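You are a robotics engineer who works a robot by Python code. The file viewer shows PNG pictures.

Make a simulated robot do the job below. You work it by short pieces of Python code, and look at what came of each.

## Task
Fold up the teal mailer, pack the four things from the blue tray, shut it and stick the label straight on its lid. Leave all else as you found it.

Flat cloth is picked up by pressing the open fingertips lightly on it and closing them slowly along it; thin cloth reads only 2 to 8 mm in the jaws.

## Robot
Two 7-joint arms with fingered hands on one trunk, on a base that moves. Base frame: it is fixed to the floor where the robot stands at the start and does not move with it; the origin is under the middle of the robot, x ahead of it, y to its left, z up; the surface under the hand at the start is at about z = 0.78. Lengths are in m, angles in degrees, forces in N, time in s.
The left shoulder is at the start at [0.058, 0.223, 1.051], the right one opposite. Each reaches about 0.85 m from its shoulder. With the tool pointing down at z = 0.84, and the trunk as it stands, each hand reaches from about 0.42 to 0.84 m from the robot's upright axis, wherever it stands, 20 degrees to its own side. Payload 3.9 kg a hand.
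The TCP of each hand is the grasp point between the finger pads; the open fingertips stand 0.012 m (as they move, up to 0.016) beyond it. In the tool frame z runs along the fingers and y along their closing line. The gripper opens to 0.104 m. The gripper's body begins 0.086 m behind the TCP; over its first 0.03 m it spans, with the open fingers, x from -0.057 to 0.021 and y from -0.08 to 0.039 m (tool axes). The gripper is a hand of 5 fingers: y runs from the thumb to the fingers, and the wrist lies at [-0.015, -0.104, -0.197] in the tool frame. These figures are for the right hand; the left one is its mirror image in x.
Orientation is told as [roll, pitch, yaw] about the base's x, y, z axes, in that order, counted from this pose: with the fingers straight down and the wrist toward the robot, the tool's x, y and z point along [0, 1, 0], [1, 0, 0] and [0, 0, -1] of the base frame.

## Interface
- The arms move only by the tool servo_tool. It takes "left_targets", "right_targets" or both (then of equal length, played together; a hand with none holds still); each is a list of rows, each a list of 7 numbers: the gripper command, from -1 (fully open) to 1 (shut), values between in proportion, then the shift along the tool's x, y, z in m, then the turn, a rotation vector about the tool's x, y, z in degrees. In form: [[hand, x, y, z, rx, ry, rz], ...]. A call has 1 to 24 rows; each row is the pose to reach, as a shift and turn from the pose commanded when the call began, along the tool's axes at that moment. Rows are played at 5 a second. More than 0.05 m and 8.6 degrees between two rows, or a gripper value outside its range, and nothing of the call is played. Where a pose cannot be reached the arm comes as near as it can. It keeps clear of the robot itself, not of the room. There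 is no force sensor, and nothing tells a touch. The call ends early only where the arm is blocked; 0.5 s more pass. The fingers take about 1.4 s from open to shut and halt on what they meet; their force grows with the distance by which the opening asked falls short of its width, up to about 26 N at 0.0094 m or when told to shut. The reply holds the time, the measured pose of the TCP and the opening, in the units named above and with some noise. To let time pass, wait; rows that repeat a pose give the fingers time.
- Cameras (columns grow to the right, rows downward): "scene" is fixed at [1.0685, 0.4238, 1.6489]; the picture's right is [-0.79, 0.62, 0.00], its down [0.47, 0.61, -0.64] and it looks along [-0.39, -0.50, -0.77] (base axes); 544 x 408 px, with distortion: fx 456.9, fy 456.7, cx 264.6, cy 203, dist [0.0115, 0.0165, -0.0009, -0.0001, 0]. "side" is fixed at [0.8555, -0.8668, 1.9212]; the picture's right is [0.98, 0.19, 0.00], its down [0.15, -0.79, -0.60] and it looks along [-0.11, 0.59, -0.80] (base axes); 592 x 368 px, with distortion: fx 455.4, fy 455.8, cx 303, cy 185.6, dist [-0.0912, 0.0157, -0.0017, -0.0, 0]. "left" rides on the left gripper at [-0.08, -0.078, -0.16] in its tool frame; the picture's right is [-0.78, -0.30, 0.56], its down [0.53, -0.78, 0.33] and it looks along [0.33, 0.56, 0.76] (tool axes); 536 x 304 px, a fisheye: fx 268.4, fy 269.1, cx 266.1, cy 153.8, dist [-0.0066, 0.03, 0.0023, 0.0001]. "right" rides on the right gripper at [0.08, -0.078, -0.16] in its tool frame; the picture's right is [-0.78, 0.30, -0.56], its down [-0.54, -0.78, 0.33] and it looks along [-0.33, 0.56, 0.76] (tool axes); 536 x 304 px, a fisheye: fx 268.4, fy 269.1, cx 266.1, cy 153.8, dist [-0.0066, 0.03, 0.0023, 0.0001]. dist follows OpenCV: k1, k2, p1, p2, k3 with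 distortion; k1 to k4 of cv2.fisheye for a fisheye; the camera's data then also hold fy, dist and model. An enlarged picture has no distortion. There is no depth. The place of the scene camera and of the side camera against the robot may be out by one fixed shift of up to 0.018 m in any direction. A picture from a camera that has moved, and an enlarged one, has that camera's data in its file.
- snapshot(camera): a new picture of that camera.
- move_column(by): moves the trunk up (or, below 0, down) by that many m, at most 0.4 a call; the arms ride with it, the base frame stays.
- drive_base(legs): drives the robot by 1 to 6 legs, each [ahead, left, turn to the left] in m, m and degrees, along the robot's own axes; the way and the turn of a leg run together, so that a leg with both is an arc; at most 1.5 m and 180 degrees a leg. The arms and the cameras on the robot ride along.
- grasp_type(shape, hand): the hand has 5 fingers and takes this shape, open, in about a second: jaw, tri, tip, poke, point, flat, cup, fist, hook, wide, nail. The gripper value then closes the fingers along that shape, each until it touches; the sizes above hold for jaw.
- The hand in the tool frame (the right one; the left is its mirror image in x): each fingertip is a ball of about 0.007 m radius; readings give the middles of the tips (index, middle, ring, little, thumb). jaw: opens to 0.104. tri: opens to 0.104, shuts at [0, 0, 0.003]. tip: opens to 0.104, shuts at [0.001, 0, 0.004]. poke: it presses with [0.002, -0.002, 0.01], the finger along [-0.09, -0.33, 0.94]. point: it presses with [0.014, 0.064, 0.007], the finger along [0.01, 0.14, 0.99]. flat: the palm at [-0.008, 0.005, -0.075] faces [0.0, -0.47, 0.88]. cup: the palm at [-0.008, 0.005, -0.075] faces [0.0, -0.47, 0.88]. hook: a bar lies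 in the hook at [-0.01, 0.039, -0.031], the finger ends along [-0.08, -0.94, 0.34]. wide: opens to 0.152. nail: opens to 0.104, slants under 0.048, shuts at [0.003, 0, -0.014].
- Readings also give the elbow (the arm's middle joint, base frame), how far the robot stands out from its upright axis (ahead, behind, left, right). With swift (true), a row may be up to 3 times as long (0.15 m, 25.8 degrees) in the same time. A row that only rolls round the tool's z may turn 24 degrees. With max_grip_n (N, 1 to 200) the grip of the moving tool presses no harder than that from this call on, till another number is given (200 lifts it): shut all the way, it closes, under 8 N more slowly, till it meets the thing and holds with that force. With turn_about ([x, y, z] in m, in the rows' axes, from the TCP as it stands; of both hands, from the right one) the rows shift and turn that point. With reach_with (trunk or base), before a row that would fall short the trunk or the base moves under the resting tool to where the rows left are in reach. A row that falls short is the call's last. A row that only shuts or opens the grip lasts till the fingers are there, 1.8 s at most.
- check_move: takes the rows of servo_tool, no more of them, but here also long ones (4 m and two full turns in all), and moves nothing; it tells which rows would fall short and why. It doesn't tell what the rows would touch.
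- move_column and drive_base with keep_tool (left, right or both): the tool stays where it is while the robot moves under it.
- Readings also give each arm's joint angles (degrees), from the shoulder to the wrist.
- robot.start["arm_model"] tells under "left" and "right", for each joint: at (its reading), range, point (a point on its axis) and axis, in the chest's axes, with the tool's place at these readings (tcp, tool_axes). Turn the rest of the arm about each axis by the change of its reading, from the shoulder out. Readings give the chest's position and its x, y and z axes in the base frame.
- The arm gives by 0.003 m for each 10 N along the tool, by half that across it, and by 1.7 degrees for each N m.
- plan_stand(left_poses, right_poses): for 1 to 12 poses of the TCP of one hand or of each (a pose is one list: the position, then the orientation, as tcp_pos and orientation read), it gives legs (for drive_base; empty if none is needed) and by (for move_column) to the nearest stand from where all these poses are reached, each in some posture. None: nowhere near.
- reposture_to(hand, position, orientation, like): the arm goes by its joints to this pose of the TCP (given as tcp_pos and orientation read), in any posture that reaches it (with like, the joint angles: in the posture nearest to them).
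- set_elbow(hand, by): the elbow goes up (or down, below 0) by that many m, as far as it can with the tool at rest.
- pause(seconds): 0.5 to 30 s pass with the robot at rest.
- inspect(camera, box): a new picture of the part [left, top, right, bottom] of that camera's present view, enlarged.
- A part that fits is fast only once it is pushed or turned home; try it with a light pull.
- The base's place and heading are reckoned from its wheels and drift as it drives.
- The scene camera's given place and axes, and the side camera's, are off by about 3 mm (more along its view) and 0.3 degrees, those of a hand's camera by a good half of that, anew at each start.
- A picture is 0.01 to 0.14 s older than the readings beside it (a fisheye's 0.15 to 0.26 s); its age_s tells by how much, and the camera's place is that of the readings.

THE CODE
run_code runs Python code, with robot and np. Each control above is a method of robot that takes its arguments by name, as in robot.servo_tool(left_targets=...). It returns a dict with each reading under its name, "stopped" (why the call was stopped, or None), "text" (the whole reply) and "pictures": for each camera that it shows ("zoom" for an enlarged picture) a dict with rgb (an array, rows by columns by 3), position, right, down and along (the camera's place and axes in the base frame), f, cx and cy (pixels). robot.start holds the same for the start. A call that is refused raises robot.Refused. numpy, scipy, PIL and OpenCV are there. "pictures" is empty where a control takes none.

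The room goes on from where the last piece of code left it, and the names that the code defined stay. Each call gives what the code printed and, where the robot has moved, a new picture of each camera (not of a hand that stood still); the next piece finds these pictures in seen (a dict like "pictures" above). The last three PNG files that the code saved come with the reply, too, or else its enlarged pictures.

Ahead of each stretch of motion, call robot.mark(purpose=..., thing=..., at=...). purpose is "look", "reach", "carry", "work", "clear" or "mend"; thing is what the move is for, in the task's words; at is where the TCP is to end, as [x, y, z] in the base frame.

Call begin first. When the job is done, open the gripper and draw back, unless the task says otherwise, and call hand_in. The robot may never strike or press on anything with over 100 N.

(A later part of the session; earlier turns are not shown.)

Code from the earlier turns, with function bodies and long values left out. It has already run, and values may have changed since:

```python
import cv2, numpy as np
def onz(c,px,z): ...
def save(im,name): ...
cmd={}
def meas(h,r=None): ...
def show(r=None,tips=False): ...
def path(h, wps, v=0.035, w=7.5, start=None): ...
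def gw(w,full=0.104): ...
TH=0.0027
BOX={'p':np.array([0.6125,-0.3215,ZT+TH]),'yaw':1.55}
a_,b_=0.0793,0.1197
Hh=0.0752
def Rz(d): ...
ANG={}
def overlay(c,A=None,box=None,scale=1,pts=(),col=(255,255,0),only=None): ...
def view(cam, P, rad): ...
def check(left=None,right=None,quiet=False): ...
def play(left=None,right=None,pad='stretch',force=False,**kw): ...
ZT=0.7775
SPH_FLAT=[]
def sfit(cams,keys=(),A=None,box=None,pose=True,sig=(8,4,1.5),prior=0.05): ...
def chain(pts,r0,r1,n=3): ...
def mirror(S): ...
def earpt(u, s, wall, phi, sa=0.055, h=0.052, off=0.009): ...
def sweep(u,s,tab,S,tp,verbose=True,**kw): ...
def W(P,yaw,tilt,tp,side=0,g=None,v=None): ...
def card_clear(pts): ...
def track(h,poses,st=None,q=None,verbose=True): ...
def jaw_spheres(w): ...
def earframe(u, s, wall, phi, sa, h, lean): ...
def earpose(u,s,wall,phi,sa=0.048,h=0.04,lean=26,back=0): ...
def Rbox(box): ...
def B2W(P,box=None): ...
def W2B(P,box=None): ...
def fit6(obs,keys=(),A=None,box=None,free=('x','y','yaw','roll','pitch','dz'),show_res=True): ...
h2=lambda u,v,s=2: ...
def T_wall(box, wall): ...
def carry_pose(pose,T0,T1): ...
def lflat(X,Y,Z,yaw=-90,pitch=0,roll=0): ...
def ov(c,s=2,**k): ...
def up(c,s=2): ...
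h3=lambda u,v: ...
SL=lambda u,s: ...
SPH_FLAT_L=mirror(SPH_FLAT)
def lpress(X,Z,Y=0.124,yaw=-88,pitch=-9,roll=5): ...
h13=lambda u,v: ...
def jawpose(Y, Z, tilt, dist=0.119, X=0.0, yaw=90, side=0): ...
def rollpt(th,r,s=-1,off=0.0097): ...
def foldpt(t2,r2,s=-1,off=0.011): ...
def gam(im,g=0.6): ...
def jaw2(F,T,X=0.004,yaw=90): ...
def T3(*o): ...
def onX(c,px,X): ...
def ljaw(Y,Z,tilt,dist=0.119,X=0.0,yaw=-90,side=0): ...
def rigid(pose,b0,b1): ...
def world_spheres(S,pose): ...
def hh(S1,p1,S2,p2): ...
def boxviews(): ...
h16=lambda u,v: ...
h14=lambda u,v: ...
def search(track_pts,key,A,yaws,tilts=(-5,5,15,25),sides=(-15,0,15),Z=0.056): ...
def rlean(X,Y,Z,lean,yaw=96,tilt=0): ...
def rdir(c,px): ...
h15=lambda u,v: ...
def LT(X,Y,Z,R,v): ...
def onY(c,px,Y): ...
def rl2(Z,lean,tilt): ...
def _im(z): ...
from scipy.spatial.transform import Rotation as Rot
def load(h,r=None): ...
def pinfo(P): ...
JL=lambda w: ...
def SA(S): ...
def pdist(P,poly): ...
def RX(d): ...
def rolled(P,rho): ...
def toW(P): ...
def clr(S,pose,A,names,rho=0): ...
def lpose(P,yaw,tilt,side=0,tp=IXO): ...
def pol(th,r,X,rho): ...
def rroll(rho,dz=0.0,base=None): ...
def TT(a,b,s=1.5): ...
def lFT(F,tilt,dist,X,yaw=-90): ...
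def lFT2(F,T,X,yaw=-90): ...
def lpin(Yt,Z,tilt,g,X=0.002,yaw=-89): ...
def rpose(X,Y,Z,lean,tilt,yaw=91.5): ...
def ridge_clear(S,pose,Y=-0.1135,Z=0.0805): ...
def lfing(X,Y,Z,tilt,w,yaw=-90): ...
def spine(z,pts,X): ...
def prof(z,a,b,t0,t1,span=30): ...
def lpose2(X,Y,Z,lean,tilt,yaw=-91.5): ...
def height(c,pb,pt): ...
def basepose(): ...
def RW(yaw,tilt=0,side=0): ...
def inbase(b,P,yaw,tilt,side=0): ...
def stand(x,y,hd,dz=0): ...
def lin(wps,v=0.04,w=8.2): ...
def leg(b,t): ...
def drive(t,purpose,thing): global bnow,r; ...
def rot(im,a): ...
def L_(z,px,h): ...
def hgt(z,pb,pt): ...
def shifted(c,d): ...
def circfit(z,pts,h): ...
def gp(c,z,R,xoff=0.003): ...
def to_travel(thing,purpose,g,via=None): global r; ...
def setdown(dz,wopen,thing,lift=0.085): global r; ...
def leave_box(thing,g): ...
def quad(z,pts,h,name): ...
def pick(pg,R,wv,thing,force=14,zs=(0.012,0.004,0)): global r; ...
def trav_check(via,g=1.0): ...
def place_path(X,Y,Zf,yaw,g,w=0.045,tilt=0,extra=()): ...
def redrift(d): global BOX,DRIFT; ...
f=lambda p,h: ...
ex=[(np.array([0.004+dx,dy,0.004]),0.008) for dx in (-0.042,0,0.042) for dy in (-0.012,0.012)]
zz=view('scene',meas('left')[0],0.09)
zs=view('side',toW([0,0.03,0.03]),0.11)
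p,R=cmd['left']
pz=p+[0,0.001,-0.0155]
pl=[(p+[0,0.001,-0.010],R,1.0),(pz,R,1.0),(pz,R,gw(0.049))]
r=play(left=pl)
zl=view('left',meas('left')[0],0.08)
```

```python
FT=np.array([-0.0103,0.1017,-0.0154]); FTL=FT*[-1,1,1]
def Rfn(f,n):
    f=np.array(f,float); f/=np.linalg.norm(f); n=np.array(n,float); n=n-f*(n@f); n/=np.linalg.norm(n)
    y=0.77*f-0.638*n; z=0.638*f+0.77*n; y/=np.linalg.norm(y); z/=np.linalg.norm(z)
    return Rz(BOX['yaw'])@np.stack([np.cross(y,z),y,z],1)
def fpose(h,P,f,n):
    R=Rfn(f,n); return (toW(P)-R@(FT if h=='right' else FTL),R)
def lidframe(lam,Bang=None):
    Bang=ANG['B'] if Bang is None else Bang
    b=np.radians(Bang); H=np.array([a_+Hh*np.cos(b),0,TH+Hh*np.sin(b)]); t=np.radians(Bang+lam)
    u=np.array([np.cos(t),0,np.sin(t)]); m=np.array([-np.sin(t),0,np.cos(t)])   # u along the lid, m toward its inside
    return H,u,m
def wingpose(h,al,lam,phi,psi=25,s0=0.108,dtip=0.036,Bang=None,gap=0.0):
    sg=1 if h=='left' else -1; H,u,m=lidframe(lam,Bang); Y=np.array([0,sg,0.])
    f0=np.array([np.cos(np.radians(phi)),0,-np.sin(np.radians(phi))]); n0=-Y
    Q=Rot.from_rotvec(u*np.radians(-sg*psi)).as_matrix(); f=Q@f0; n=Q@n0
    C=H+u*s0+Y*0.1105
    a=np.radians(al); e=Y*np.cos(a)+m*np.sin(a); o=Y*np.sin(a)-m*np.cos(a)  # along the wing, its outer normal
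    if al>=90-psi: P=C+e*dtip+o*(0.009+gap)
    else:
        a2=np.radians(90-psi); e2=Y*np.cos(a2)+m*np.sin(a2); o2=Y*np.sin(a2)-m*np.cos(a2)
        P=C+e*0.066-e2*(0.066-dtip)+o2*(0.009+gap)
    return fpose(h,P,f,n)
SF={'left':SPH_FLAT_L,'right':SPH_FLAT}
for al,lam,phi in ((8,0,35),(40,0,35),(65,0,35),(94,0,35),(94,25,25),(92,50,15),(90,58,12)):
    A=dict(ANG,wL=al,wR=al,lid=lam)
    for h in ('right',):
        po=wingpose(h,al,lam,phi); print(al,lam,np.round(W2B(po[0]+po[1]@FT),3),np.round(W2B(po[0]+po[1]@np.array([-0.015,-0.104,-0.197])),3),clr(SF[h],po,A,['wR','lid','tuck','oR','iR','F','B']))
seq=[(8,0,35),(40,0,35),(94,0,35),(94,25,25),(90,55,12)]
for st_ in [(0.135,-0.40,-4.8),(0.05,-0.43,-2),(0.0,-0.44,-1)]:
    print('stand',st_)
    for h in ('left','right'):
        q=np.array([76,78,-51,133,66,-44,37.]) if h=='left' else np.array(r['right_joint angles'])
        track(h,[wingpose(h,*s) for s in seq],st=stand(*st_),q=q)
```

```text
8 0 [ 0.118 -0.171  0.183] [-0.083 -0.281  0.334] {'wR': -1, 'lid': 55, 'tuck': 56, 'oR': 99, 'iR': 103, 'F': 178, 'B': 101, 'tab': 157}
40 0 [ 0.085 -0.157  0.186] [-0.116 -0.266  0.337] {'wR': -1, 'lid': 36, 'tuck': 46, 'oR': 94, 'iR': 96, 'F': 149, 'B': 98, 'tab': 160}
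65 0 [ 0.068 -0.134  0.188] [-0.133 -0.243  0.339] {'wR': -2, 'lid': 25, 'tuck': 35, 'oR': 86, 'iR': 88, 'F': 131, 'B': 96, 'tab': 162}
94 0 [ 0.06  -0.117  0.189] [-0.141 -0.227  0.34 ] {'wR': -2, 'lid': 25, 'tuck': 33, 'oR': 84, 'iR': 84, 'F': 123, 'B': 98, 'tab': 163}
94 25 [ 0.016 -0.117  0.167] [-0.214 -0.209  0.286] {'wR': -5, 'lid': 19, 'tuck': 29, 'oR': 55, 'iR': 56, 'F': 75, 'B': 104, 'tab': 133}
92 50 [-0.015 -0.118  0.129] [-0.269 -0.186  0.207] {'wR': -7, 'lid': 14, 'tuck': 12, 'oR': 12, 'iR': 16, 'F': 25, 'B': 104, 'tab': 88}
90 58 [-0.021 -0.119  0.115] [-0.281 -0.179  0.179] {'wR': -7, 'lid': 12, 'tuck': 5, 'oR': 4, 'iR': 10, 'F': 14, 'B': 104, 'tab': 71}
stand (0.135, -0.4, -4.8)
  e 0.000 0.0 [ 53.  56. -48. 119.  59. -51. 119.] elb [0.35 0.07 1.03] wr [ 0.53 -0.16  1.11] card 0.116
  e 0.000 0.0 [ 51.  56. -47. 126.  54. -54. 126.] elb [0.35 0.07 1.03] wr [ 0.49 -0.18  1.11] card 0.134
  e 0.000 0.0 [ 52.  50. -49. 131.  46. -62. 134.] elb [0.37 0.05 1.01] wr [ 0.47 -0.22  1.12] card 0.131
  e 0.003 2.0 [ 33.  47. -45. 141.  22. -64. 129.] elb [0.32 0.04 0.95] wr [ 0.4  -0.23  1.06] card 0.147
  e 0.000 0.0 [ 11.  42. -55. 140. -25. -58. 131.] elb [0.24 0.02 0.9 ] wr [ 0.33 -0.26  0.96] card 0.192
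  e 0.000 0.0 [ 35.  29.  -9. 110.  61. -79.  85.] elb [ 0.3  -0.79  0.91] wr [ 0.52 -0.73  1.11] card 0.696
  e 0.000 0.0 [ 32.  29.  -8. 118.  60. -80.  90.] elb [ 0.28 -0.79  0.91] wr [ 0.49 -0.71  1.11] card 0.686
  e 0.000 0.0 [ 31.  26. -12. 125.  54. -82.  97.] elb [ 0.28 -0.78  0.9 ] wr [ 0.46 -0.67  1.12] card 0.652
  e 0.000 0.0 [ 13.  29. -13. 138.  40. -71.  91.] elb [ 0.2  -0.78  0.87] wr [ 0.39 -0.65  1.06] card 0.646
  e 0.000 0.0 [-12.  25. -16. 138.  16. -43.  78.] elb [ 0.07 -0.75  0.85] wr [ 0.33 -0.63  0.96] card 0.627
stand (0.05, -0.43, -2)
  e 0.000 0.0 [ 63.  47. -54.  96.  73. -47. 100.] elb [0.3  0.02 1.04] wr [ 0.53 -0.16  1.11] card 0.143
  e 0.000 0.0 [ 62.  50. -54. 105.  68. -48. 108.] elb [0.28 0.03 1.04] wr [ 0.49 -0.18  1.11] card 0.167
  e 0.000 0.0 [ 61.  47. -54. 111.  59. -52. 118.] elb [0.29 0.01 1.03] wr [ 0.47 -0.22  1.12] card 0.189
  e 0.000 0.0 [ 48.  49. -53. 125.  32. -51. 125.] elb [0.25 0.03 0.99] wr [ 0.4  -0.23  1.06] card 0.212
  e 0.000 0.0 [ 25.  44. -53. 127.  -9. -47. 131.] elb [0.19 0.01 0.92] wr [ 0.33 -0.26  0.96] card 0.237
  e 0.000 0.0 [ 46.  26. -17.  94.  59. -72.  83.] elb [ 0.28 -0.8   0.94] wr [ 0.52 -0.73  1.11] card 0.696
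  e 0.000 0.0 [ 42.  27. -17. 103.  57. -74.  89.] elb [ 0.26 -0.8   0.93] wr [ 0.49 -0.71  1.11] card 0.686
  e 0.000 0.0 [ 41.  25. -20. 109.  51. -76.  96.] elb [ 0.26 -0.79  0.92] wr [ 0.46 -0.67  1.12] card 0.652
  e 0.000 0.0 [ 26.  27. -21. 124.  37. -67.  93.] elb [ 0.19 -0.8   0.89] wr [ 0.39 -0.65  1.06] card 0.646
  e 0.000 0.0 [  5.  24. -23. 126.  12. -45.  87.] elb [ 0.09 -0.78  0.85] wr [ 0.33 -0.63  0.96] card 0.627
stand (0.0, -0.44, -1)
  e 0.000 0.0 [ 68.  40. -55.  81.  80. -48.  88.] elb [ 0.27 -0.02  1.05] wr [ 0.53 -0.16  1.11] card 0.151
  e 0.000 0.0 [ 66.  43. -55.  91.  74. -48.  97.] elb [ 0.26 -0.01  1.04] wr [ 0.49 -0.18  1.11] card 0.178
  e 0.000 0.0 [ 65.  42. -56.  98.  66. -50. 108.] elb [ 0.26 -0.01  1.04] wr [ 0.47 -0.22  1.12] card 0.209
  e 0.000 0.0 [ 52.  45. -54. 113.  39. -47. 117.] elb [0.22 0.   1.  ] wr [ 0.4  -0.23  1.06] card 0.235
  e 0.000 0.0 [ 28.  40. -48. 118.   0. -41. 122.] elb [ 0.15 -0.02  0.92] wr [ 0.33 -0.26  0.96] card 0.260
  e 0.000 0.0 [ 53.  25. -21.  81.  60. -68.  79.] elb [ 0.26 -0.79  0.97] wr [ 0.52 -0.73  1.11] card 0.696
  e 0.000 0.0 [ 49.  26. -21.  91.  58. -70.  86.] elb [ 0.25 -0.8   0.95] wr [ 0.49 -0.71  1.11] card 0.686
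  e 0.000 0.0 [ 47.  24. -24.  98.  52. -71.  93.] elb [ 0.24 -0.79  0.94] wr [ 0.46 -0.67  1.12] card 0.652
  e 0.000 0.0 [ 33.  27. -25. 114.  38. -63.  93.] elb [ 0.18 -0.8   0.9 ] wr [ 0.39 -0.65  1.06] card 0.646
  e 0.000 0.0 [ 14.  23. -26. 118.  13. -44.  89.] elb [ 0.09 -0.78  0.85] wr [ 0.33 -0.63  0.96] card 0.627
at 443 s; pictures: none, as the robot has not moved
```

```python
def wingpose(h,al,lam,phi,psi=25,s0=0.108,dtip=0.036,Bang=None,gap=0.0,bl=None):
    sg=1 if h=='left' else -1; H,u,m=lidframe(lam,Bang); Y=np.array([0,sg,0.])
    f0=np.array([np.cos(np.radians(phi)),0,-np.sin(np.radians(phi))]); n0=-Y; xh=np.array([np.sin(np.radians(phi)),0,np.cos(np.radians(phi))])
    bl=np.clip(lam/20,0,1) if bl is None else bl
    u0=lidframe(0,Bang)[1]; ax=(1-bl)*u0+bl*xh; ax/=np.linalg.norm(ax)
    Q=Rot.from_rotvec(ax*np.radians(-sg*psi)).as_matrix(); f=Q@f0; n=Q@n0
    C=H+u*s0+Y*0.1105
    a=np.radians(al); e=Y*np.cos(a)+m*np.sin(a); o=Y*np.sin(a)-m*np.cos(a)
    if al>=90-psi: P=C+e*dtip+o*(0.009+gap)
    else:
        a2=np.radians(90-psi); e2=Y*np.cos(a2)+m*np.sin(a2); o2=Y*np.sin(a2)-m*np.cos(a2)
        P=C+e*0.066-e2*(0.066-dtip)+o2*(0.009+gap)
    return fpose(h,P,f,n)
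seq=[(8,0,28),(40,0,28),(65,0,28),(94,0,28),(94,25,24),(92,48,18),(90,55,16)]
for al,lam,phi in seq:
    A=dict(ANG,wL=al,wR=al,lid=lam); h='right'
    po=wingpose(h,al,lam,phi,s0=0.106); print(al,lam,np.round(W2B(po[0]+po[1]@FT),3),np.round(W2B(po[0]+po[1]@np.array([-0.015,-0.104,-0.197])),3),clr(SF[h],po,A,['wR','lid','tuck','oR','iR','F','B']))
def tuckpose(h,be,lam,phi,yaw=20,Y=0.0,dt=0.052,Bang=None,gap=0.0,roll=0.009):
    H,u,m=lidframe(lam,Bang); C=H+u*0.155+[0,Y,0]
    b=np.radians(be); e=u*np.cos(b)+m*np.sin(b); o=u*np.sin(b)-m*np.cos(b)
    f0=np.array([np.cos(np.radians(phi)),0,-np.sin(np.radians(phi))]); n0=np.array([-np.sin(np.radians(phi)),0,-np.cos(np.radians(phi))])
    inc=np.arctan2(-f0@o,-f0@e)   # finger's angle to the tuck's face
    if inc>=0: P=C+e*(dt-roll*inc)+o*(0.009+gap)
    else: P=C+e*0.0687+f0*(0.0687-dt)-n0*(0.009+gap)
    Q=Rot.from_rotvec(-n0*np.radians(yaw)).as_matrix()
    return fpose(h,P,Q@f0,n0)
seqB=[(0,50,5),(20,50,5),(45,50,8),(80,52,14),(108,56,20),(108,68,20),(100,78,20)]
for be,lam,phi in seqB:
    A=dict(ANG,wL=90,wR=90,lid=lam,tuck=be); h='right'
    po=tuckpose(h,be,lam,phi,yaw=10); print(be,lam,np.round(W2B(po[0]+po[1]@FT),3),np.round(W2B(po[0]+po[1]@np.array([-0.015,-0.104,-0.197])),3),clr(SF[h],po,A,['lid','tuck','oR','F']))
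for st_ in [(0.05,-0.43,-2),(0.04,-0.50,0),(0.04,-0.47,-8)]:
    print('stand',st_)
    q=track('right',[wingpose('right',*s) for s in seq[::3]],st=stand(*st_),q=r['right_joint angles'])[-1]
    track('right',[tuckpose('right',*s,yaw=10) for s in seqB[::2]],st=stand(*st_),q=q)
    q=track('left',[wingpose('left',*s) for s in seq[::3]],st=stand(*st_),q=[63,47,-54,96,73,-47,100])[-1]
```

```text
8 0 [ 0.118 -0.171  0.181] [-0.099 -0.287  0.303] {'wR': -1, 'lid': 55, 'tuck': 61, 'oR': 92, 'iR': 96, 'F': 173, 'B': 95, 'tab': 149}
40 0 [ 0.085 -0.157  0.184] [-0.132 -0.272  0.306] {'wR': -1, 'lid': 38, 'tuck': 48, 'oR': 86, 'iR': 89, 'F': 145, 'B': 93, 'tab': 152}
65 0 [ 0.068 -0.134  0.186] [-0.149 -0.249  0.308] {'wR': -2, 'lid': 27, 'tuck': 38, 'oR': 78, 'iR': 80, 'F': 127, 'B': 92, 'tab': 154}
94 0 [ 0.06  -0.117  0.187] [-0.157 -0.233  0.309] {'wR': -1, 'lid': 27, 'tuck': 36, 'oR': 75, 'iR': 76, 'F': 119, 'B': 93, 'tab': 154}
94 25 [ 0.017 -0.117  0.165] [-0.209 -0.241  0.261] {'wR': -1, 'lid': 20, 'tuck': 32, 'oR': 50, 'iR': 51, 'F': 71, 'B': 102, 'tab': 130}
92 48 [-0.012 -0.118  0.131] [-0.246 -0.242  0.202] {'wR': -1, 'lid': 15, 'tuck': 22, 'oR': 12, 'iR': 14, 'F': 25, 'B': 102, 'tab': 91}
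90 55 [-0.018 -0.119  0.119] [-0.254 -0.243  0.182] {'wR': -1, 'lid': 14, 'tuck': 20, 'oR': 0, 'iR': 4, 'F': 13, 'B': 102, 'tab': 77}
0 50 [-0.053  0.     0.245] [-0.321 -0.052  0.277] {'lid': 54, 'tuck': -2, 'oR': 164, 'F': 150, 'tab': 217}
20 50 [-0.067 -0.     0.225] [-0.334 -0.052  0.257] {'lid': 48, 'tuck': -2, 'oR': 147, 'F': 131, 'tab': 198}
45 50 [-0.073 -0.     0.197] [-0.338 -0.052  0.243] {'lid': 41, 'tuck': -1, 'oR': 125, 'F': 106, 'tab': 180}
80 52 [-0.067  0.     0.165] [-0.326 -0.052  0.239] {'lid': 35, 'tuck': -1, 'oR': 101, 'F': 76, 'tab': 153}
108 56 [-0.056 -0.     0.144] [-0.306 -0.052  0.244] {'lid': 29, 'tuck': -1, 'oR': 87, 'F': 57, 'tab': 134}
108 68 [-0.066  0.     0.115] [-0.316 -0.052  0.215] {'lid': 27, 'tuck': -1, 'oR': 71, 'F': 28, 'tab': 105}
100 78 [-0.075 -0.     0.09 ] [-0.325 -0.052  0.19 ] {'lid': 27, 'tuck': -1, 'oR': 65, 'F': 3, 'tab': 80}
stand (0.05, -0.43, -2)
  e 0.000 0.0 [ 40.  26. -15.  97.  59. -64.  79.] elb [ 0.25 -0.8   0.92] wr [ 0.5  -0.73  1.08] card 0.702
  e 0.000 0.0 [ 34.  24. -17. 112.  50. -68.  91.] elb [ 0.23 -0.78  0.9 ] wr [ 0.45 -0.68  1.09] card 0.658
  e 0.000 0.0 [  4.  25. -12. 122.  51. -40.  78.] elb [ 0.08 -0.79  0.85] wr [ 0.35 -0.69  0.96] card 0.678
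  e 0.000 0.0 [ 27.  12. -51. 134. -22. -85.  42.] elb [ 0.21 -0.71  0.86] wr [ 0.28 -0.49  1.05] card 0.534
  e 0.000 0.0 [ 21.  15. -54. 134. -25. -82.  45.] elb [ 0.17 -0.72  0.85] wr [ 0.27 -0.49  1.02] card 0.535
  e 0.000 0.0 [ 22.  13. -49. 129. -13. -87.  43.] elb [ 0.18 -0.71  0.85] wr [ 0.3  -0.49  1.02] card 0.522
  e 0.000 0.0 [ 15.  16. -53. 126. -19. -78.  48.] elb [ 0.14 -0.73  0.84] wr [ 0.28 -0.49  0.97] card 0.519
  e 0.000 0.0 [ 58.  49. -53.  99.  69. -38.  99.] elb [0.28 0.03 1.03] wr [ 0.51 -0.16  1.08] card 0.140
  e 0.000 0.0 [ 53.  47. -50. 114.  51. -45. 118.] elb [0.27 0.02 1.  ] wr [ 0.45 -0.21  1.09] card 0.189
  e 0.000 0.0 [ 13.  45. -33. 124.  25. -25. 119.] elb [0.14 0.02 0.91] wr [ 0.35 -0.2   0.96] card 0.223
stand (0.04, -0.5, 0)
  e 0.000 0.0 [ 40.  18. -15.  98.  48. -67.  83.] elb [ 0.27 -0.81  0.91] wr [ 0.5  -0.73  1.08] card 0.702
  e 0.000 0.0 [ 35.  13. -19. 111.  38. -71.  94.] elb [ 0.25 -0.79  0.89] wr [ 0.45 -0.68  1.09] card 0.658
  e 0.000 0.0 [  6.  16. -18. 122.  35. -42.  85.] elb [ 0.1  -0.8   0.83] wr [ 0.35 -0.69  0.96] card 0.678
  e 0.000 0.0 [ 32.   4. -58. 124. -28. -88.  46.] elb [ 0.23 -0.73  0.87] wr [ 0.28 -0.49  1.05] card 0.534
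  e 0.000 0.0 [ 27.   6. -61. 124. -30. -87.  49.] elb [ 0.2  -0.74  0.85] wr [ 0.27 -0.49  1.02] card 0.535
  e 0.000 0.0 [ 27.   4. -55. 120. -19. -89.  47.] elb [ 0.21 -0.73  0.85] wr [ 0.3  -0.49  1.02] card 0.522
  e 0.000 0.0 [ 21.   8. -59. 117. -24. -82.  53.] elb [ 0.17 -0.75  0.84] wr [ 0.28 -0.49  0.97] card 0.519
  e 0.000 0.0 [ 57.  51. -48.  91.  86. -40.  80.] elb [ 0.24 -0.03  1.03] wr [ 0.51 -0.16  1.08] card 0.147
  e 0.000 0.0 [ 51.  53. -46. 109.  67. -41. 102.] elb [ 0.23 -0.02  1.02] wr [ 0.45 -0.21  1.09] card 0.214
  e 0.000 0.0 [ 14.  55. -31. 119.  50. -16. 102.] elb [ 0.11 -0.01  0.96] wr [ 0.35 -0.2   0.96] card 0.231
stand (0.04, -0.47, -8)
  e 0.000 0.0 [ 44.   6. -10.  89.  47. -72.  71.] elb [ 0.25 -0.75  0.91] wr [ 0.5  -0.73  1.08] card 0.702
  e 0.000 0.0 [ 37.   2. -15. 104.  38. -76.  81.] elb [ 0.23 -0.73  0.89] wr [ 0.45 -0.68  1.09] card 0.658
  e 0.000 0.0 [  8.   5. -13. 117.  46. -52.  67.] elb [ 0.08 -0.72  0.82] wr [ 0.35 -0.69  0.96] card 0.678
  e 0.000 0.0 [ 28.   0. -55. 123. -24. -81.  38.] elb [ 0.18 -0.7   0.85] wr [ 0.28 -0.49  1.05] card 0.534
  e 0.000 0.0 [ 22.   3. -57. 124. -27. -79.  41.] elb [ 0.15 -0.71  0.84] wr [ 0.27 -0.49  1.02] card 0.535
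  e 0.000 0.0 [ 24.   0. -53. 119. -16. -84.  38.] elb [ 0.16 -0.7   0.85] wr [ 0.3  -0.49  1.02] card 0.522
  e 0.000 0.0 [ 17.   5. -56. 117. -21. -76.  43.] elb [ 0.12 -0.71  0.83] wr [ 0.28 -0.49  0.97] card 0.519
  e 0.000 0.0 [ 53.  63. -50. 101.  80. -33.  93.] elb [0.26 0.01 1.05] wr [ 0.51 -0.16  1.08] card 0.145
  e 0.000 0.0 [ 47.  62. -45. 116.  58. -38. 116.] elb [0.26 0.01 1.04] wr [ 0.45 -0.21  1.09] card 0.203
  e 0.000 0.0 [ -2.  53. -17. 125.  33. -19. 115.] elb [0.13 0.   0.94] wr [ 0.35 -0.2   0.96] card 0.229
at 443 s; pictures: none, as the robot has not moved
```

```python
def backpose(X=0.097,Y=0.0,Z=0.04,el=45,lean=10):
    f=np.array([np.sin(np.radians(lean)),-np.cos(np.radians(el))*np.cos(np.radians(lean)),-np.sin(np.radians(el))*np.cos(np.radians(lean))])
    return fpose('left',[X,Y,Z],f,[-1,0,0])
for lean in (0,-8):
  for el in (35,50):
    po=backpose(el=el,lean=lean); A=dict(ANG,wL=90,wR=90,lid=50)
    print(lean,el,np.round(W2B(po[0]+po[1]@np.array([0.015,-0.104,-0.197])),3),clr(SF['left'],po,A,['lid','B','oL','wL']))
for st_ in [(0.06,-0.42,-16),(0.07,-0.44,-12),(0.05,-0.42,-20)]:
    print('stand',st_)
    q=track('right',[wingpose('right',*s) for s in seq[::3]],st=stand(*st_),q=r['right_joint angles'])[-1]
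    track('right',[tuckpose('right',*s,yaw=10) for s in seqB[::3]],st=stand(*st_),q=q)
    q=track('left',[wingpose('left',*s) for s in seq[::3]],st=stand(*st_),q=[63,47,-54,96,73,-47,100])[-1]
    p0=wingpose('left',*seq[-1]); 
    ps=path('left',[backpose(X=0.12,Y=0.17,Z=0.10,el=40,lean=20)+(0,0.1),backpose(el=45,lean=-3)+(0,0.1)],w=25,start=p0+(0,))
    track('left',[x[:2] for x in ps],st=stand(*st_),q=q)
```

```text
0 35 [0.106 0.227 0.193] {'lid': -8, 'B': -8, 'oL': 2, 'wL': -7, 'tab': 14}
0 50 [0.106 0.18  0.247] {'lid': -1, 'B': -4, 'oL': 23, 'wL': 14, 'tab': 23}
-8 35 [0.144 0.224 0.191] {'lid': 5, 'B': 2, 'oL': 16, 'wL': 8, 'tab': 15}
-8 50 [0.144 0.177 0.244] {'lid': 5, 'B': 0, 'oL': 31, 'wL': 23, 'tab': 23}
stand (0.06, -0.42, -16)
  e 0.000 0.0 [ 46.   1.  -9.  84.  50. -75.  63.] elb [ 0.25 -0.71  0.92] wr [ 0.5  -0.73  1.08] card 0.702
  e 0.000 0.0 [ 37.  -1. -13. 102.  43. -79.  73.] elb [ 0.22 -0.68  0.89] wr [ 0.45 -0.68  1.09] card 0.658
  e 0.000 0.0 [ 10.   0.  -8. 114.  54. -61.  56.] elb [ 0.08 -0.65  0.83] wr [ 0.35 -0.69  0.96] card 0.678
  e 0.000 0.0 [ 23.   1. -52. 128. -18. -76.  29.] elb [ 0.14 -0.66  0.84] wr [ 0.28 -0.49  1.05] card 0.534
  e 0.000 0.0 [ 17.   3. -52. 126. -16. -76.  31.] elb [ 0.11 -0.67  0.83] wr [ 0.28 -0.49  1.02] card 0.529
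  e 0.000 0.0 [ 13.   6. -53. 121. -15. -71.  33.] elb [ 0.08 -0.67  0.83] wr [ 0.28 -0.49  0.97] card 0.519
  e 0.000 0.0 [ 39.  71. -39. 114.  61. -32. 116.] elb [0.3  0.06 1.06] wr [ 0.51 -0.16  1.08] card 0.134
  e 0.000 0.0 [ 35.  66. -35. 127.  43. -44. 133.] elb [0.31 0.05 1.03] wr [ 0.45 -0.21  1.09] card 0.173
  e 0.000 0.0 [-14.  46.  -9. 134.  13. -25. 128.] elb [0.16 0.03 0.92] wr [ 0.35 -0.2   0.96] card 0.219
  e 0.000 0.0 [ -3.  61.  -7. 119.  80. -25.  69.] elb [0.22 0.06 0.98] wr [ 0.45 -0.14  0.99] card 0.134
  e 0.000 0.0 [ 17.  56. -10.  98. 101. -55.  37.] elb [0.28 0.03 0.97] wr [ 0.55 -0.09  1.01] card 0.061
  e 0.000 0.0 [ 42.  50. -20.  73.  99. -81.  18.] elb [ 0.35 -0.01  0.99] wr [ 0.65 -0.07  1.04] card 0.025
  e 0.000 0.0 [ 53.  38. -29.  62.  94. -89.  19.] elb [ 0.4  -0.08  0.99] wr [ 0.69 -0.16  1.03] card 0.088
  e 0.000 0.0 [ 64.  24. -37.  41.  90. -95.  14.] elb [ 0.44 -0.17  1.01] wr [ 0.73 -0.25  1.01] card 0.163
stand (0.07, -0.44, -12)
  e 0.000 0.0 [ 42.   3.  -8.  92.  48. -76.  68.] elb [ 0.26 -0.72  0.9 ] wr [ 0.5  -0.73  1.08] card 0.702
  e 0.000 0.0 [ 34.   0. -12. 108.  41. -80.  77.] elb [ 0.23 -0.7   0.88] wr [ 0.45 -0.68  1.09] card 0.658
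  e 0.000 0.0 [  5.   2.  -9. 119.  51. -58.  59.] elb [ 0.08 -0.68  0.82] wr [ 0.35 -0.69  0.96] card 0.678
  e 0.000 0.0 [ 21.  -0. -53. 130. -23. -79.  30.] elb [ 0.16 -0.67  0.84] wr [ 0.28 -0.49  1.05] card 0.534
  e 0.000 0.0 [ 15.   3. -53. 128. -22. -78.  33.] elb [ 0.12 -0.68  0.83] wr [ 0.28 -0.49  1.02] card 0.529
  e 0.000 0.0 [ 10.   6. -54. 122. -21. -73.  36.] elb [ 0.1  -0.69  0.83] wr [ 0.28 -0.49  0.97] card 0.519
  e 0.000 0.0 [ 43.  69. -41. 112.  66. -33. 109.] elb [0.29 0.05 1.05] wr [ 0.51 -0.16  1.08] card 0.137
  e 0.000 0.0 [ 37.  64. -37. 126.  47. -43. 128.] elb [0.29 0.04 1.03] wr [ 0.45 -0.21  1.09] card 0.181
  e 0.000 0.0 [-12.  48. -11. 133.  19. -23. 123.] elb [0.15 0.02 0.93] wr [ 0.35 -0.2   0.96] card 0.223
  e 0.000 0.0 [ -1.  53.  -4. 118.  83. -35.  61.] elb [0.2  0.03 0.95] wr [ 0.45 -0.14  0.99] card 0.136
  e 0.000 0.0 [ 21.  51.  -9.  96.  98. -61.  36.] elb [0.27 0.01 0.95] wr [ 0.55 -0.09  1.01] card 0.064
  e 0.000 0.0 [ 45.  45. -20.  70.  96. -85.  16.] elb [ 0.35 -0.03  0.98] wr [ 0.65 -0.07  1.04] card 0.030
  e 0.000 0.0 [ 54.  35. -29.  59.  91. -92.  17.] elb [ 0.39 -0.1   0.99] wr [ 0.69 -0.16  1.03] card 0.098
  e 0.000 0.0 [ 65.  20. -36.  38.  87. -97.  12.] elb [ 0.43 -0.18  1.01] wr [ 0.73 -0.25  1.01] card 0.174
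stand (0.05, -0.42, -20)
  e 0.000 0.0 [ 50.  -3. -11.  77.  50. -73.  60.] elb [ 0.24 -0.7   0.94] wr [ 0.5  -0.73  1.08] card 0.702
  e 0.000 0.0 [ 40.  -5. -15.  95.  43. -77.  70.] elb [ 0.21 -0.68  0.9 ] wr [ 0.45 -0.68  1.09] card 0.658
  e 0.000 0.0 [ 14.  -2. -11. 109.  54. -61.  54.] elb [ 0.08 -0.65  0.83] wr [ 0.35 -0.69  0.96] card 0.678
  e 0.000 0.0 [ 26.  -1. -53. 123. -15. -74.  29.] elb [ 0.13 -0.66  0.85] wr [ 0.28 -0.49  1.05] card 0.534
  e 0.000 0.0 [ 21.   1. -54. 122. -13. -74.  31.] elb [ 0.1  -0.66  0.84] wr [ 0.28 -0.49  1.02] card 0.529
  e 0.000 0.0 [ 16.   4. -55. 117. -12. -70.  33.] elb [ 0.08 -0.67  0.83] wr [ 0.28 -0.49  0.97] card 0.519
  e 0.000 0.0 [ 28.  76. -29. 115.  61. -30. 117.] elb [0.3  0.06 1.08] wr [ 0.51 -0.16  1.08] card 0.135
  e 0.000 0.0 [ 24.  70. -25. 128.  43. -42. 134.] elb [0.31 0.05 1.04] wr [ 0.45 -0.21  1.09] card 0.176
  e 0.000 0.0 [-21.  45.  -1. 135.  15. -24. 126.] elb [0.15 0.03 0.93] wr [ 0.35 -0.2   0.96] card 0.221
  e 0.000 0.0 [ -1.  83. -24. 120.  27.  -1. 135.] elb [0.27 0.08 1.1 ] wr [ 0.45 -0.14  0.99] card 0.133
  e 0.000 0.0 [ 117.   78. -143.   99.   -6.   25.  169.] elb [0.33 0.06 1.17] wr [ 0.55 -0.09  1.01] card 0.061
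  e 0.000 0.0 [ 113.   63. -142.   73.   -8.   51.  166.] elb [0.39 0.   1.19] wr [ 0.65 -0.07  1.04] card 0.025
  e 0.000 0.0 [ 105.   48. -140.   63.   -5.   58.  169.] elb [ 0.44 -0.07  1.18] wr [ 0.69 -0.16  1.03] card 0.092
  e 0.000 1.1 [  97.   29. -144.   44.    6.   72.  169.] elb [ 0.47 -0.17  1.15] wr [ 0.73 -0.25  1.01] card 0.172
at 443 s; pictures: none, as the robot has not moved
```

```python
def backpose(X=0.097,Y=0.0,Z=0.04,el=45,lean=-5):
    f=np.array([np.sin(np.radians(lean)),np.cos(np.radians(el))*np.cos(np.radians(lean)),-np.sin(np.radians(el))*np.cos(np.radians(lean))])
    return fpose('right',[X,Y,Z],f,[-1,0,0])
for st_ in [(0.07,-0.436,10.5),(0.06,-0.42,8),(0.06,-0.42,14)]:
    print('stand',st_)
    q=track('left',[wingpose('left',*s) for s in seq[::3]],st=stand(*st_),q=[63,47,-54,96,73,-47,100])[-1]
    track('left',[tuckpose('left',*s,yaw=-10) for s in seqB[::3]],st=stand(*st_),q=q)
    q=track('right',[wingpose('right',*s) for s in seq[::3]],st=stand(*st_),q=r['right_joint angles'])[-1]
    p0=wingpose('right',*seq[-1]); 
    ps=path('right',[backpose(X=0.12,Y=-0.15,Z=0.10,el=40,lean=20)+(0,0.1),backpose(el=45,lean=-6)+(0,0.1)],w=25,start=p0+(0,))
    track('right',[x[:2] for x in ps],st=stand(*st_),q=q)
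```

```text
stand (0.07, -0.436, 10.5)
  e 0.000 0.0 [ 63.  34. -57.  91.  73. -41.  91.] elb [0.26 0.   1.02] wr [ 0.51 -0.16  1.08] card 0.145
  e 0.000 0.0 [ 58.  33. -55. 107.  55. -47. 109.] elb [ 0.25 -0.    0.99] wr [ 0.45 -0.21  1.09] card 0.200
  e 0.000 0.0 [ 26.  38. -47. 119.  35. -26. 109.] elb [ 0.13 -0.    0.91] wr [ 0.35 -0.2   0.96] card 0.227
  e 0.000 0.0 [ 54.  14. -79. 129. -11. -91.  67.] elb [ 0.29 -0.1   0.95] wr [ 0.29 -0.39  1.05] card 0.211
  e 0.000 0.0 [ 49.  16. -81. 127.  -9. -89.  70.] elb [ 0.26 -0.1   0.93] wr [ 0.28 -0.39  1.02] card 0.217
  e 0.000 0.0 [ 44.  17. -84. 121. -10. -84.  73.] elb [ 0.24 -0.09  0.91] wr [ 0.28 -0.39  0.97] card 0.225
  e 0.000 0.0 [ 25.  22.  13. 112.  52. -79.  77.] elb [ 0.28 -0.75  0.87] wr [ 0.5  -0.73  1.08] card 0.702
  e 0.000 0.0 [ 20.  17.   8. 127.  44. -83.  86.] elb [ 0.26 -0.72  0.85] wr [ 0.45 -0.68  1.09] card 0.658
  e 0.000 0.0 [-12.   6.  14. 134.  55. -54.  62.] elb [ 0.07 -0.7   0.83] wr [ 0.35 -0.69  0.96] card 0.678
  e 0.000 0.0 [  2.  22.  16. 118.  71. -67.  52.] elb [ 0.17 -0.77  0.85] wr [ 0.44 -0.74  0.99] card 0.720
  e 0.000 0.0 [ 20.  31.  10.  97.  80. -82.  36.] elb [ 0.26 -0.8   0.89] wr [ 0.54 -0.78  1.01] card 0.749
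  e 0.000 0.0 [ 41.  34.  -1.  72.  79. -96.  18.] elb [ 0.35 -0.79  0.95] wr [ 0.64 -0.8   1.04] card 0.754
  e 0.000 0.0 [  52.   26.  -11.   57.   75. -102.   15.] elb [ 0.39 -0.74  0.97] wr [ 0.69 -0.73  1.03] card 0.693
  e 0.000 0.0 [  67.   15.  -19.   28.   70. -104.    6.] elb [ 0.44 -0.67  1.02] wr [ 0.74 -0.64  1.01] card 0.617
stand (0.06, -0.42, 8)
  e 0.000 0.0 [ 63.  35. -57.  92.  70. -40.  94.] elb [0.27 0.01 1.02] wr [ 0.51 -0.16  1.08] card 0.143
  e 0.000 0.0 [ 58.  33. -55. 107.  52. -47. 112.] elb [0.26 0.   0.99] wr [ 0.45 -0.21  1.09] card 0.195
  e 0.000 0.0 [ 25.  37. -45. 119.  30. -27. 112.] elb [0.14 0.01 0.9 ] wr [ 0.35 -0.2   0.96] card 0.225
  e 0.000 0.0 [ 55.  13. -79. 126. -12. -92.  68.] elb [ 0.3  -0.1   0.95] wr [ 0.29 -0.39  1.05] card 0.205
  e 0.000 0.0 [ 49.  14. -81. 124. -10. -90.  71.] elb [ 0.27 -0.1   0.93] wr [ 0.28 -0.39  1.02] card 0.210
  e 0.000 0.0 [ 45.  16. -84. 120. -10. -85.  74.] elb [ 0.25 -0.09  0.91] wr [ 0.28 -0.39  0.97] card 0.218
  e 0.000 0.0 [ 27.  26.   8. 107.  56. -75.  77.] elb [ 0.27 -0.76  0.89] wr [ 0.5  -0.73  1.08] card 0.702
  e 0.000 0.0 [ 22.  22.   4. 122.  48. -78.  87.] elb [ 0.25 -0.74  0.87] wr [ 0.45 -0.68  1.09] card 0.658
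  e 0.000 0.0 [-10.  12.  12. 130.  57. -51.  64.] elb [ 0.07 -0.72  0.83] wr [ 0.35 -0.69  0.96] card 0.678
  e 0.000 0.0 [  6.  26.  12. 113.  75. -65.  51.] elb [ 0.17 -0.78  0.86] wr [ 0.44 -0.74  0.99] card 0.720
  e 0.000 0.0 [ 25.  33.   5.  92.  82. -81.  34.] elb [ 0.26 -0.8   0.9 ] wr [ 0.54 -0.78  1.01] card 0.749
  e 0.000 0.0 [ 47.  33.  -7.  64.  80. -95.  13.] elb [ 0.34 -0.78  0.96] wr [ 0.64 -0.8   1.04] card 0.749
  e 0.000 0.0 [  58.   25.  -15.   47.   76. -101.   10.] elb [ 0.39 -0.73  0.99] wr [ 0.69 -0.73  1.03] card 0.690
  e 0.001 1.8 [ 77.  11. -34.   7.  80. -99.  -5.] elb [ 0.43 -0.64  1.08] wr [ 0.73 -0.65  1.01] card 0.606
stand (0.06, -0.42, 14)
  e 0.000 0.0 [ 66.  26. -59.  85.  73. -41.  89.] elb [ 0.26 -0.    1.02] wr [ 0.51 -0.16  1.08] card 0.146
  e 0.000 0.0 [ 60.  26. -58. 101.  55. -47. 107.] elb [ 0.25 -0.01  0.99] wr [ 0.45 -0.21  1.09] card 0.203
  e 0.000 0.0 [ 31.  32. -51. 114.  37. -27. 106.] elb [ 0.13 -0.01  0.9 ] wr [ 0.35 -0.2   0.96] card 0.228
  e 0.000 0.0 [ 59.   9. -82. 123.  -9. -88.  70.] elb [ 0.28 -0.1   0.96] wr [ 0.29 -0.39  1.05] card 0.220
  e 0.000 0.0 [ 53.  10. -85. 121.  -6. -87.  72.] elb [ 0.26 -0.1   0.94] wr [ 0.28 -0.39  1.02] card 0.225
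  e 0.000 0.0 [ 49.  12. -88. 116.  -7. -82.  75.] elb [ 0.24 -0.09  0.92] wr [ 0.28 -0.39  0.97] card 0.232
  e 0.000 0.0 [ 21.  27.  18. 112.  57. -78.  76.] elb [ 0.28 -0.75  0.88] wr [ 0.5  -0.73  1.08] card 0.702
  e 0.000 0.0 [ 17.  22.  14. 127.  49. -81.  86.] elb [ 0.25 -0.73  0.86] wr [ 0.45 -0.68  1.09] card 0.658
  e 0.000 0.0 [-14.   6.  21. 133.  60. -54.  60.] elb [ 0.07 -0.69  0.83] wr [ 0.35 -0.69  0.96] card 0.678
  e 0.000 0.0 [ -1.  24.  22. 117.  75. -67.  50.] elb [ 0.17 -0.76  0.85] wr [ 0.44 -0.74  0.99] card 0.720
  e 0.000 0.0 [ 16.  34.  15.  96.  83. -82.  35.] elb [ 0.26 -0.79  0.89] wr [ 0.54 -0.78  1.01] card 0.742
  e 0.000 0.0 [ 39.  38.   3.  70.  81. -96.  16.] elb [ 0.35 -0.79  0.95] wr [ 0.64 -0.8   1.04] card 0.738
  e 0.000 0.0 [  50.   31.   -8.   57.   77. -103.   14.] elb [ 0.39 -0.73  0.97] wr [ 0.69 -0.73  1.03] card 0.692
  e 0.000 0.0 [  65.   20.  -17.   31.   71. -106.    5.] elb [ 0.44 -0.66  1.02] wr [ 0.74 -0.64  1.01] card 0.615
at 443 s; pictures: none, as the robot has not moved
```

```python
p,R=cmd['left']; Pb=W2B(p)
pw=wingpose('left',8,0,28,gap=0.025); print(np.round(W2B(pw[0]),3),np.round(Rot.from_matrix(pw[1]@R.T).magnitude()*57.3))
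from scipy.spatial.transform import Slerp
sl=Slerp([0,1],Rot.from_matrix([R,pw[1]]))
wps=[(toW([Pb[0],Pb[1]+0.001,Pb[2]+0.025]),R,None,0.014),(toW([Pb[0]-0.004,Pb[1]+0.004,0.11]),R,None,0.035),(toW([-0.02,0.10,0.235]),sl(0.42).as_matrix(),-1.0,0.045)]
pl=path('left',wps,w=8.2)
print(len(pl),[min((v,k) for k,v in clr(JL(0.05 if i<5 else 0.104),q,ANG,['iL','F','B','wL','lid','tuck']).items() if k!='tab') for i,q in enumerate(pl)])
t=track('left',[q[:2] for q in pl[-4:]]); print(check(pl))
```

```text
[0.047 0.15  0.226] 134.0
11 [(8, 'iL'), (10, 'iL'), (18, 'iL'), (32, 'iL'), (34, 'lid'), (30, 'lid'), (27, 'lid'), (25, 'lid'), (25, 'lid'), (27, 'tuck'), (31, 'tuck')]
  e 0.000 0.0 [ 72.  46. -66. 103. 100. -57.  -5.] elb [0.43 0.02 1.07] wr [ 0.6  -0.21  1.12] card 0.091
  e 0.000 0.0 [ 72.  49. -64. 105. 101. -55.   3.] elb [0.41 0.04 1.07] wr [ 0.6  -0.2   1.13] card 0.094
  e 0.000 0.0 [ 72.  52. -63. 107. 102. -52.  10.] elb [0.4  0.05 1.08] wr [ 0.59 -0.18  1.14] card 0.097
  e 0.000 0.0 [ 72.  55. -62. 110. 103. -50.  18.] elb [0.39 0.06 1.08] wr [ 0.58 -0.17  1.15] card 0.102
True
at 443 s; pictures: scene, side
```

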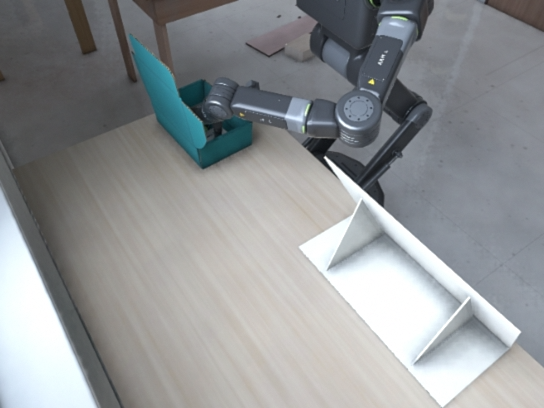

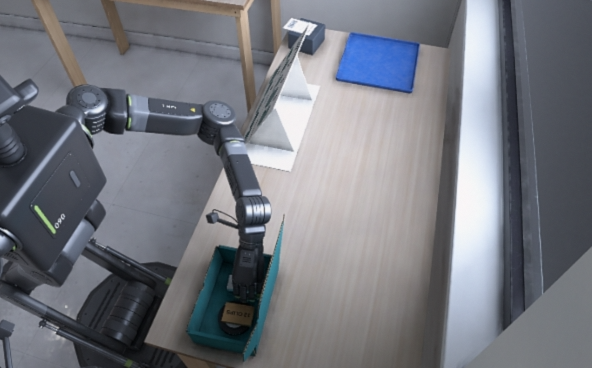

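```python
robot.mark(purpose='clear',thing='white Ampelvo box',at=[float(x) for x in pl[-1][0]])
r=play(left=pl,max_grip_n=200); show(r)
drive((0.078,-0.44,11),'reach',"lid's wings")
zl=view('left',toW([0.03,0,0.10]),0.2); zr=view('right',toW([0.03,0,0.10]),0.2)
bl,_=sfit([zl],keys=()); br,_=sfit([zr],keys=())
save(overlay(zl,scale=2),'a.png'); save(overlay(zr,scale=2),'b.png')
zs=view('side',toW([0,0.0,0.03]),0.14); save(gam(up(zs,2),0.7),'c.png')
```

```text
t 445.6 stopped None base [0.1348, -0.4007, -4.8] chest [0.1229, -0.4003, 1.1498]
  left [ 0.5896 -0.3463  1.0148] [-36.0, -9.1, -40.0] w 0.0956 d(mm) [ 1.6 -0.8  2.3] da 0.9 q [ 71  56 -61 110 103 -50  19] elb [0.39 0.06 1.08]
  right [ 0.4897 -0.763   1.0697] [0.1, -11.9, 24.3] w 0.1016 d(mm) [ 1.9 -1.  -1. ] da 0.2 q [ 21  63  22 127  86 -89   5] elb [ 0.18 -0.93  1.02]
leg [-0.059 -0.036 15.8  ]
t 447.1 stopped None base [0.0782, -0.4403, 11.2] chest [0.069, -0.4419, 1.1472]
  left [ 0.5023 -0.2634  1.0147] [-36.0, -8.9, -24.5] w 0.0956 d(mm) [0. 0. 0.] da 0.0 q [ 71  56 -61 110 103 -50  19] elb [0.2  0.07 1.08]
  right [ 0.5181 -0.6913  1.0701] [0.1, -11.8, 39.9] w 0.1016 d(mm) [0. 0. 0.] da 0.0 q [ 21  63  22 127  86 -89   5] elb [ 0.26 -0.93  1.02]
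sfit [ 0.605  -0.4485  0.7802] -0.91 {} cost 2282
sfit [ 0.6042 -0.4489  0.7802] -0.61 {} cost 852
at 449 s; pictures: scene, right, left, side, a.png, b.png, c.png
```

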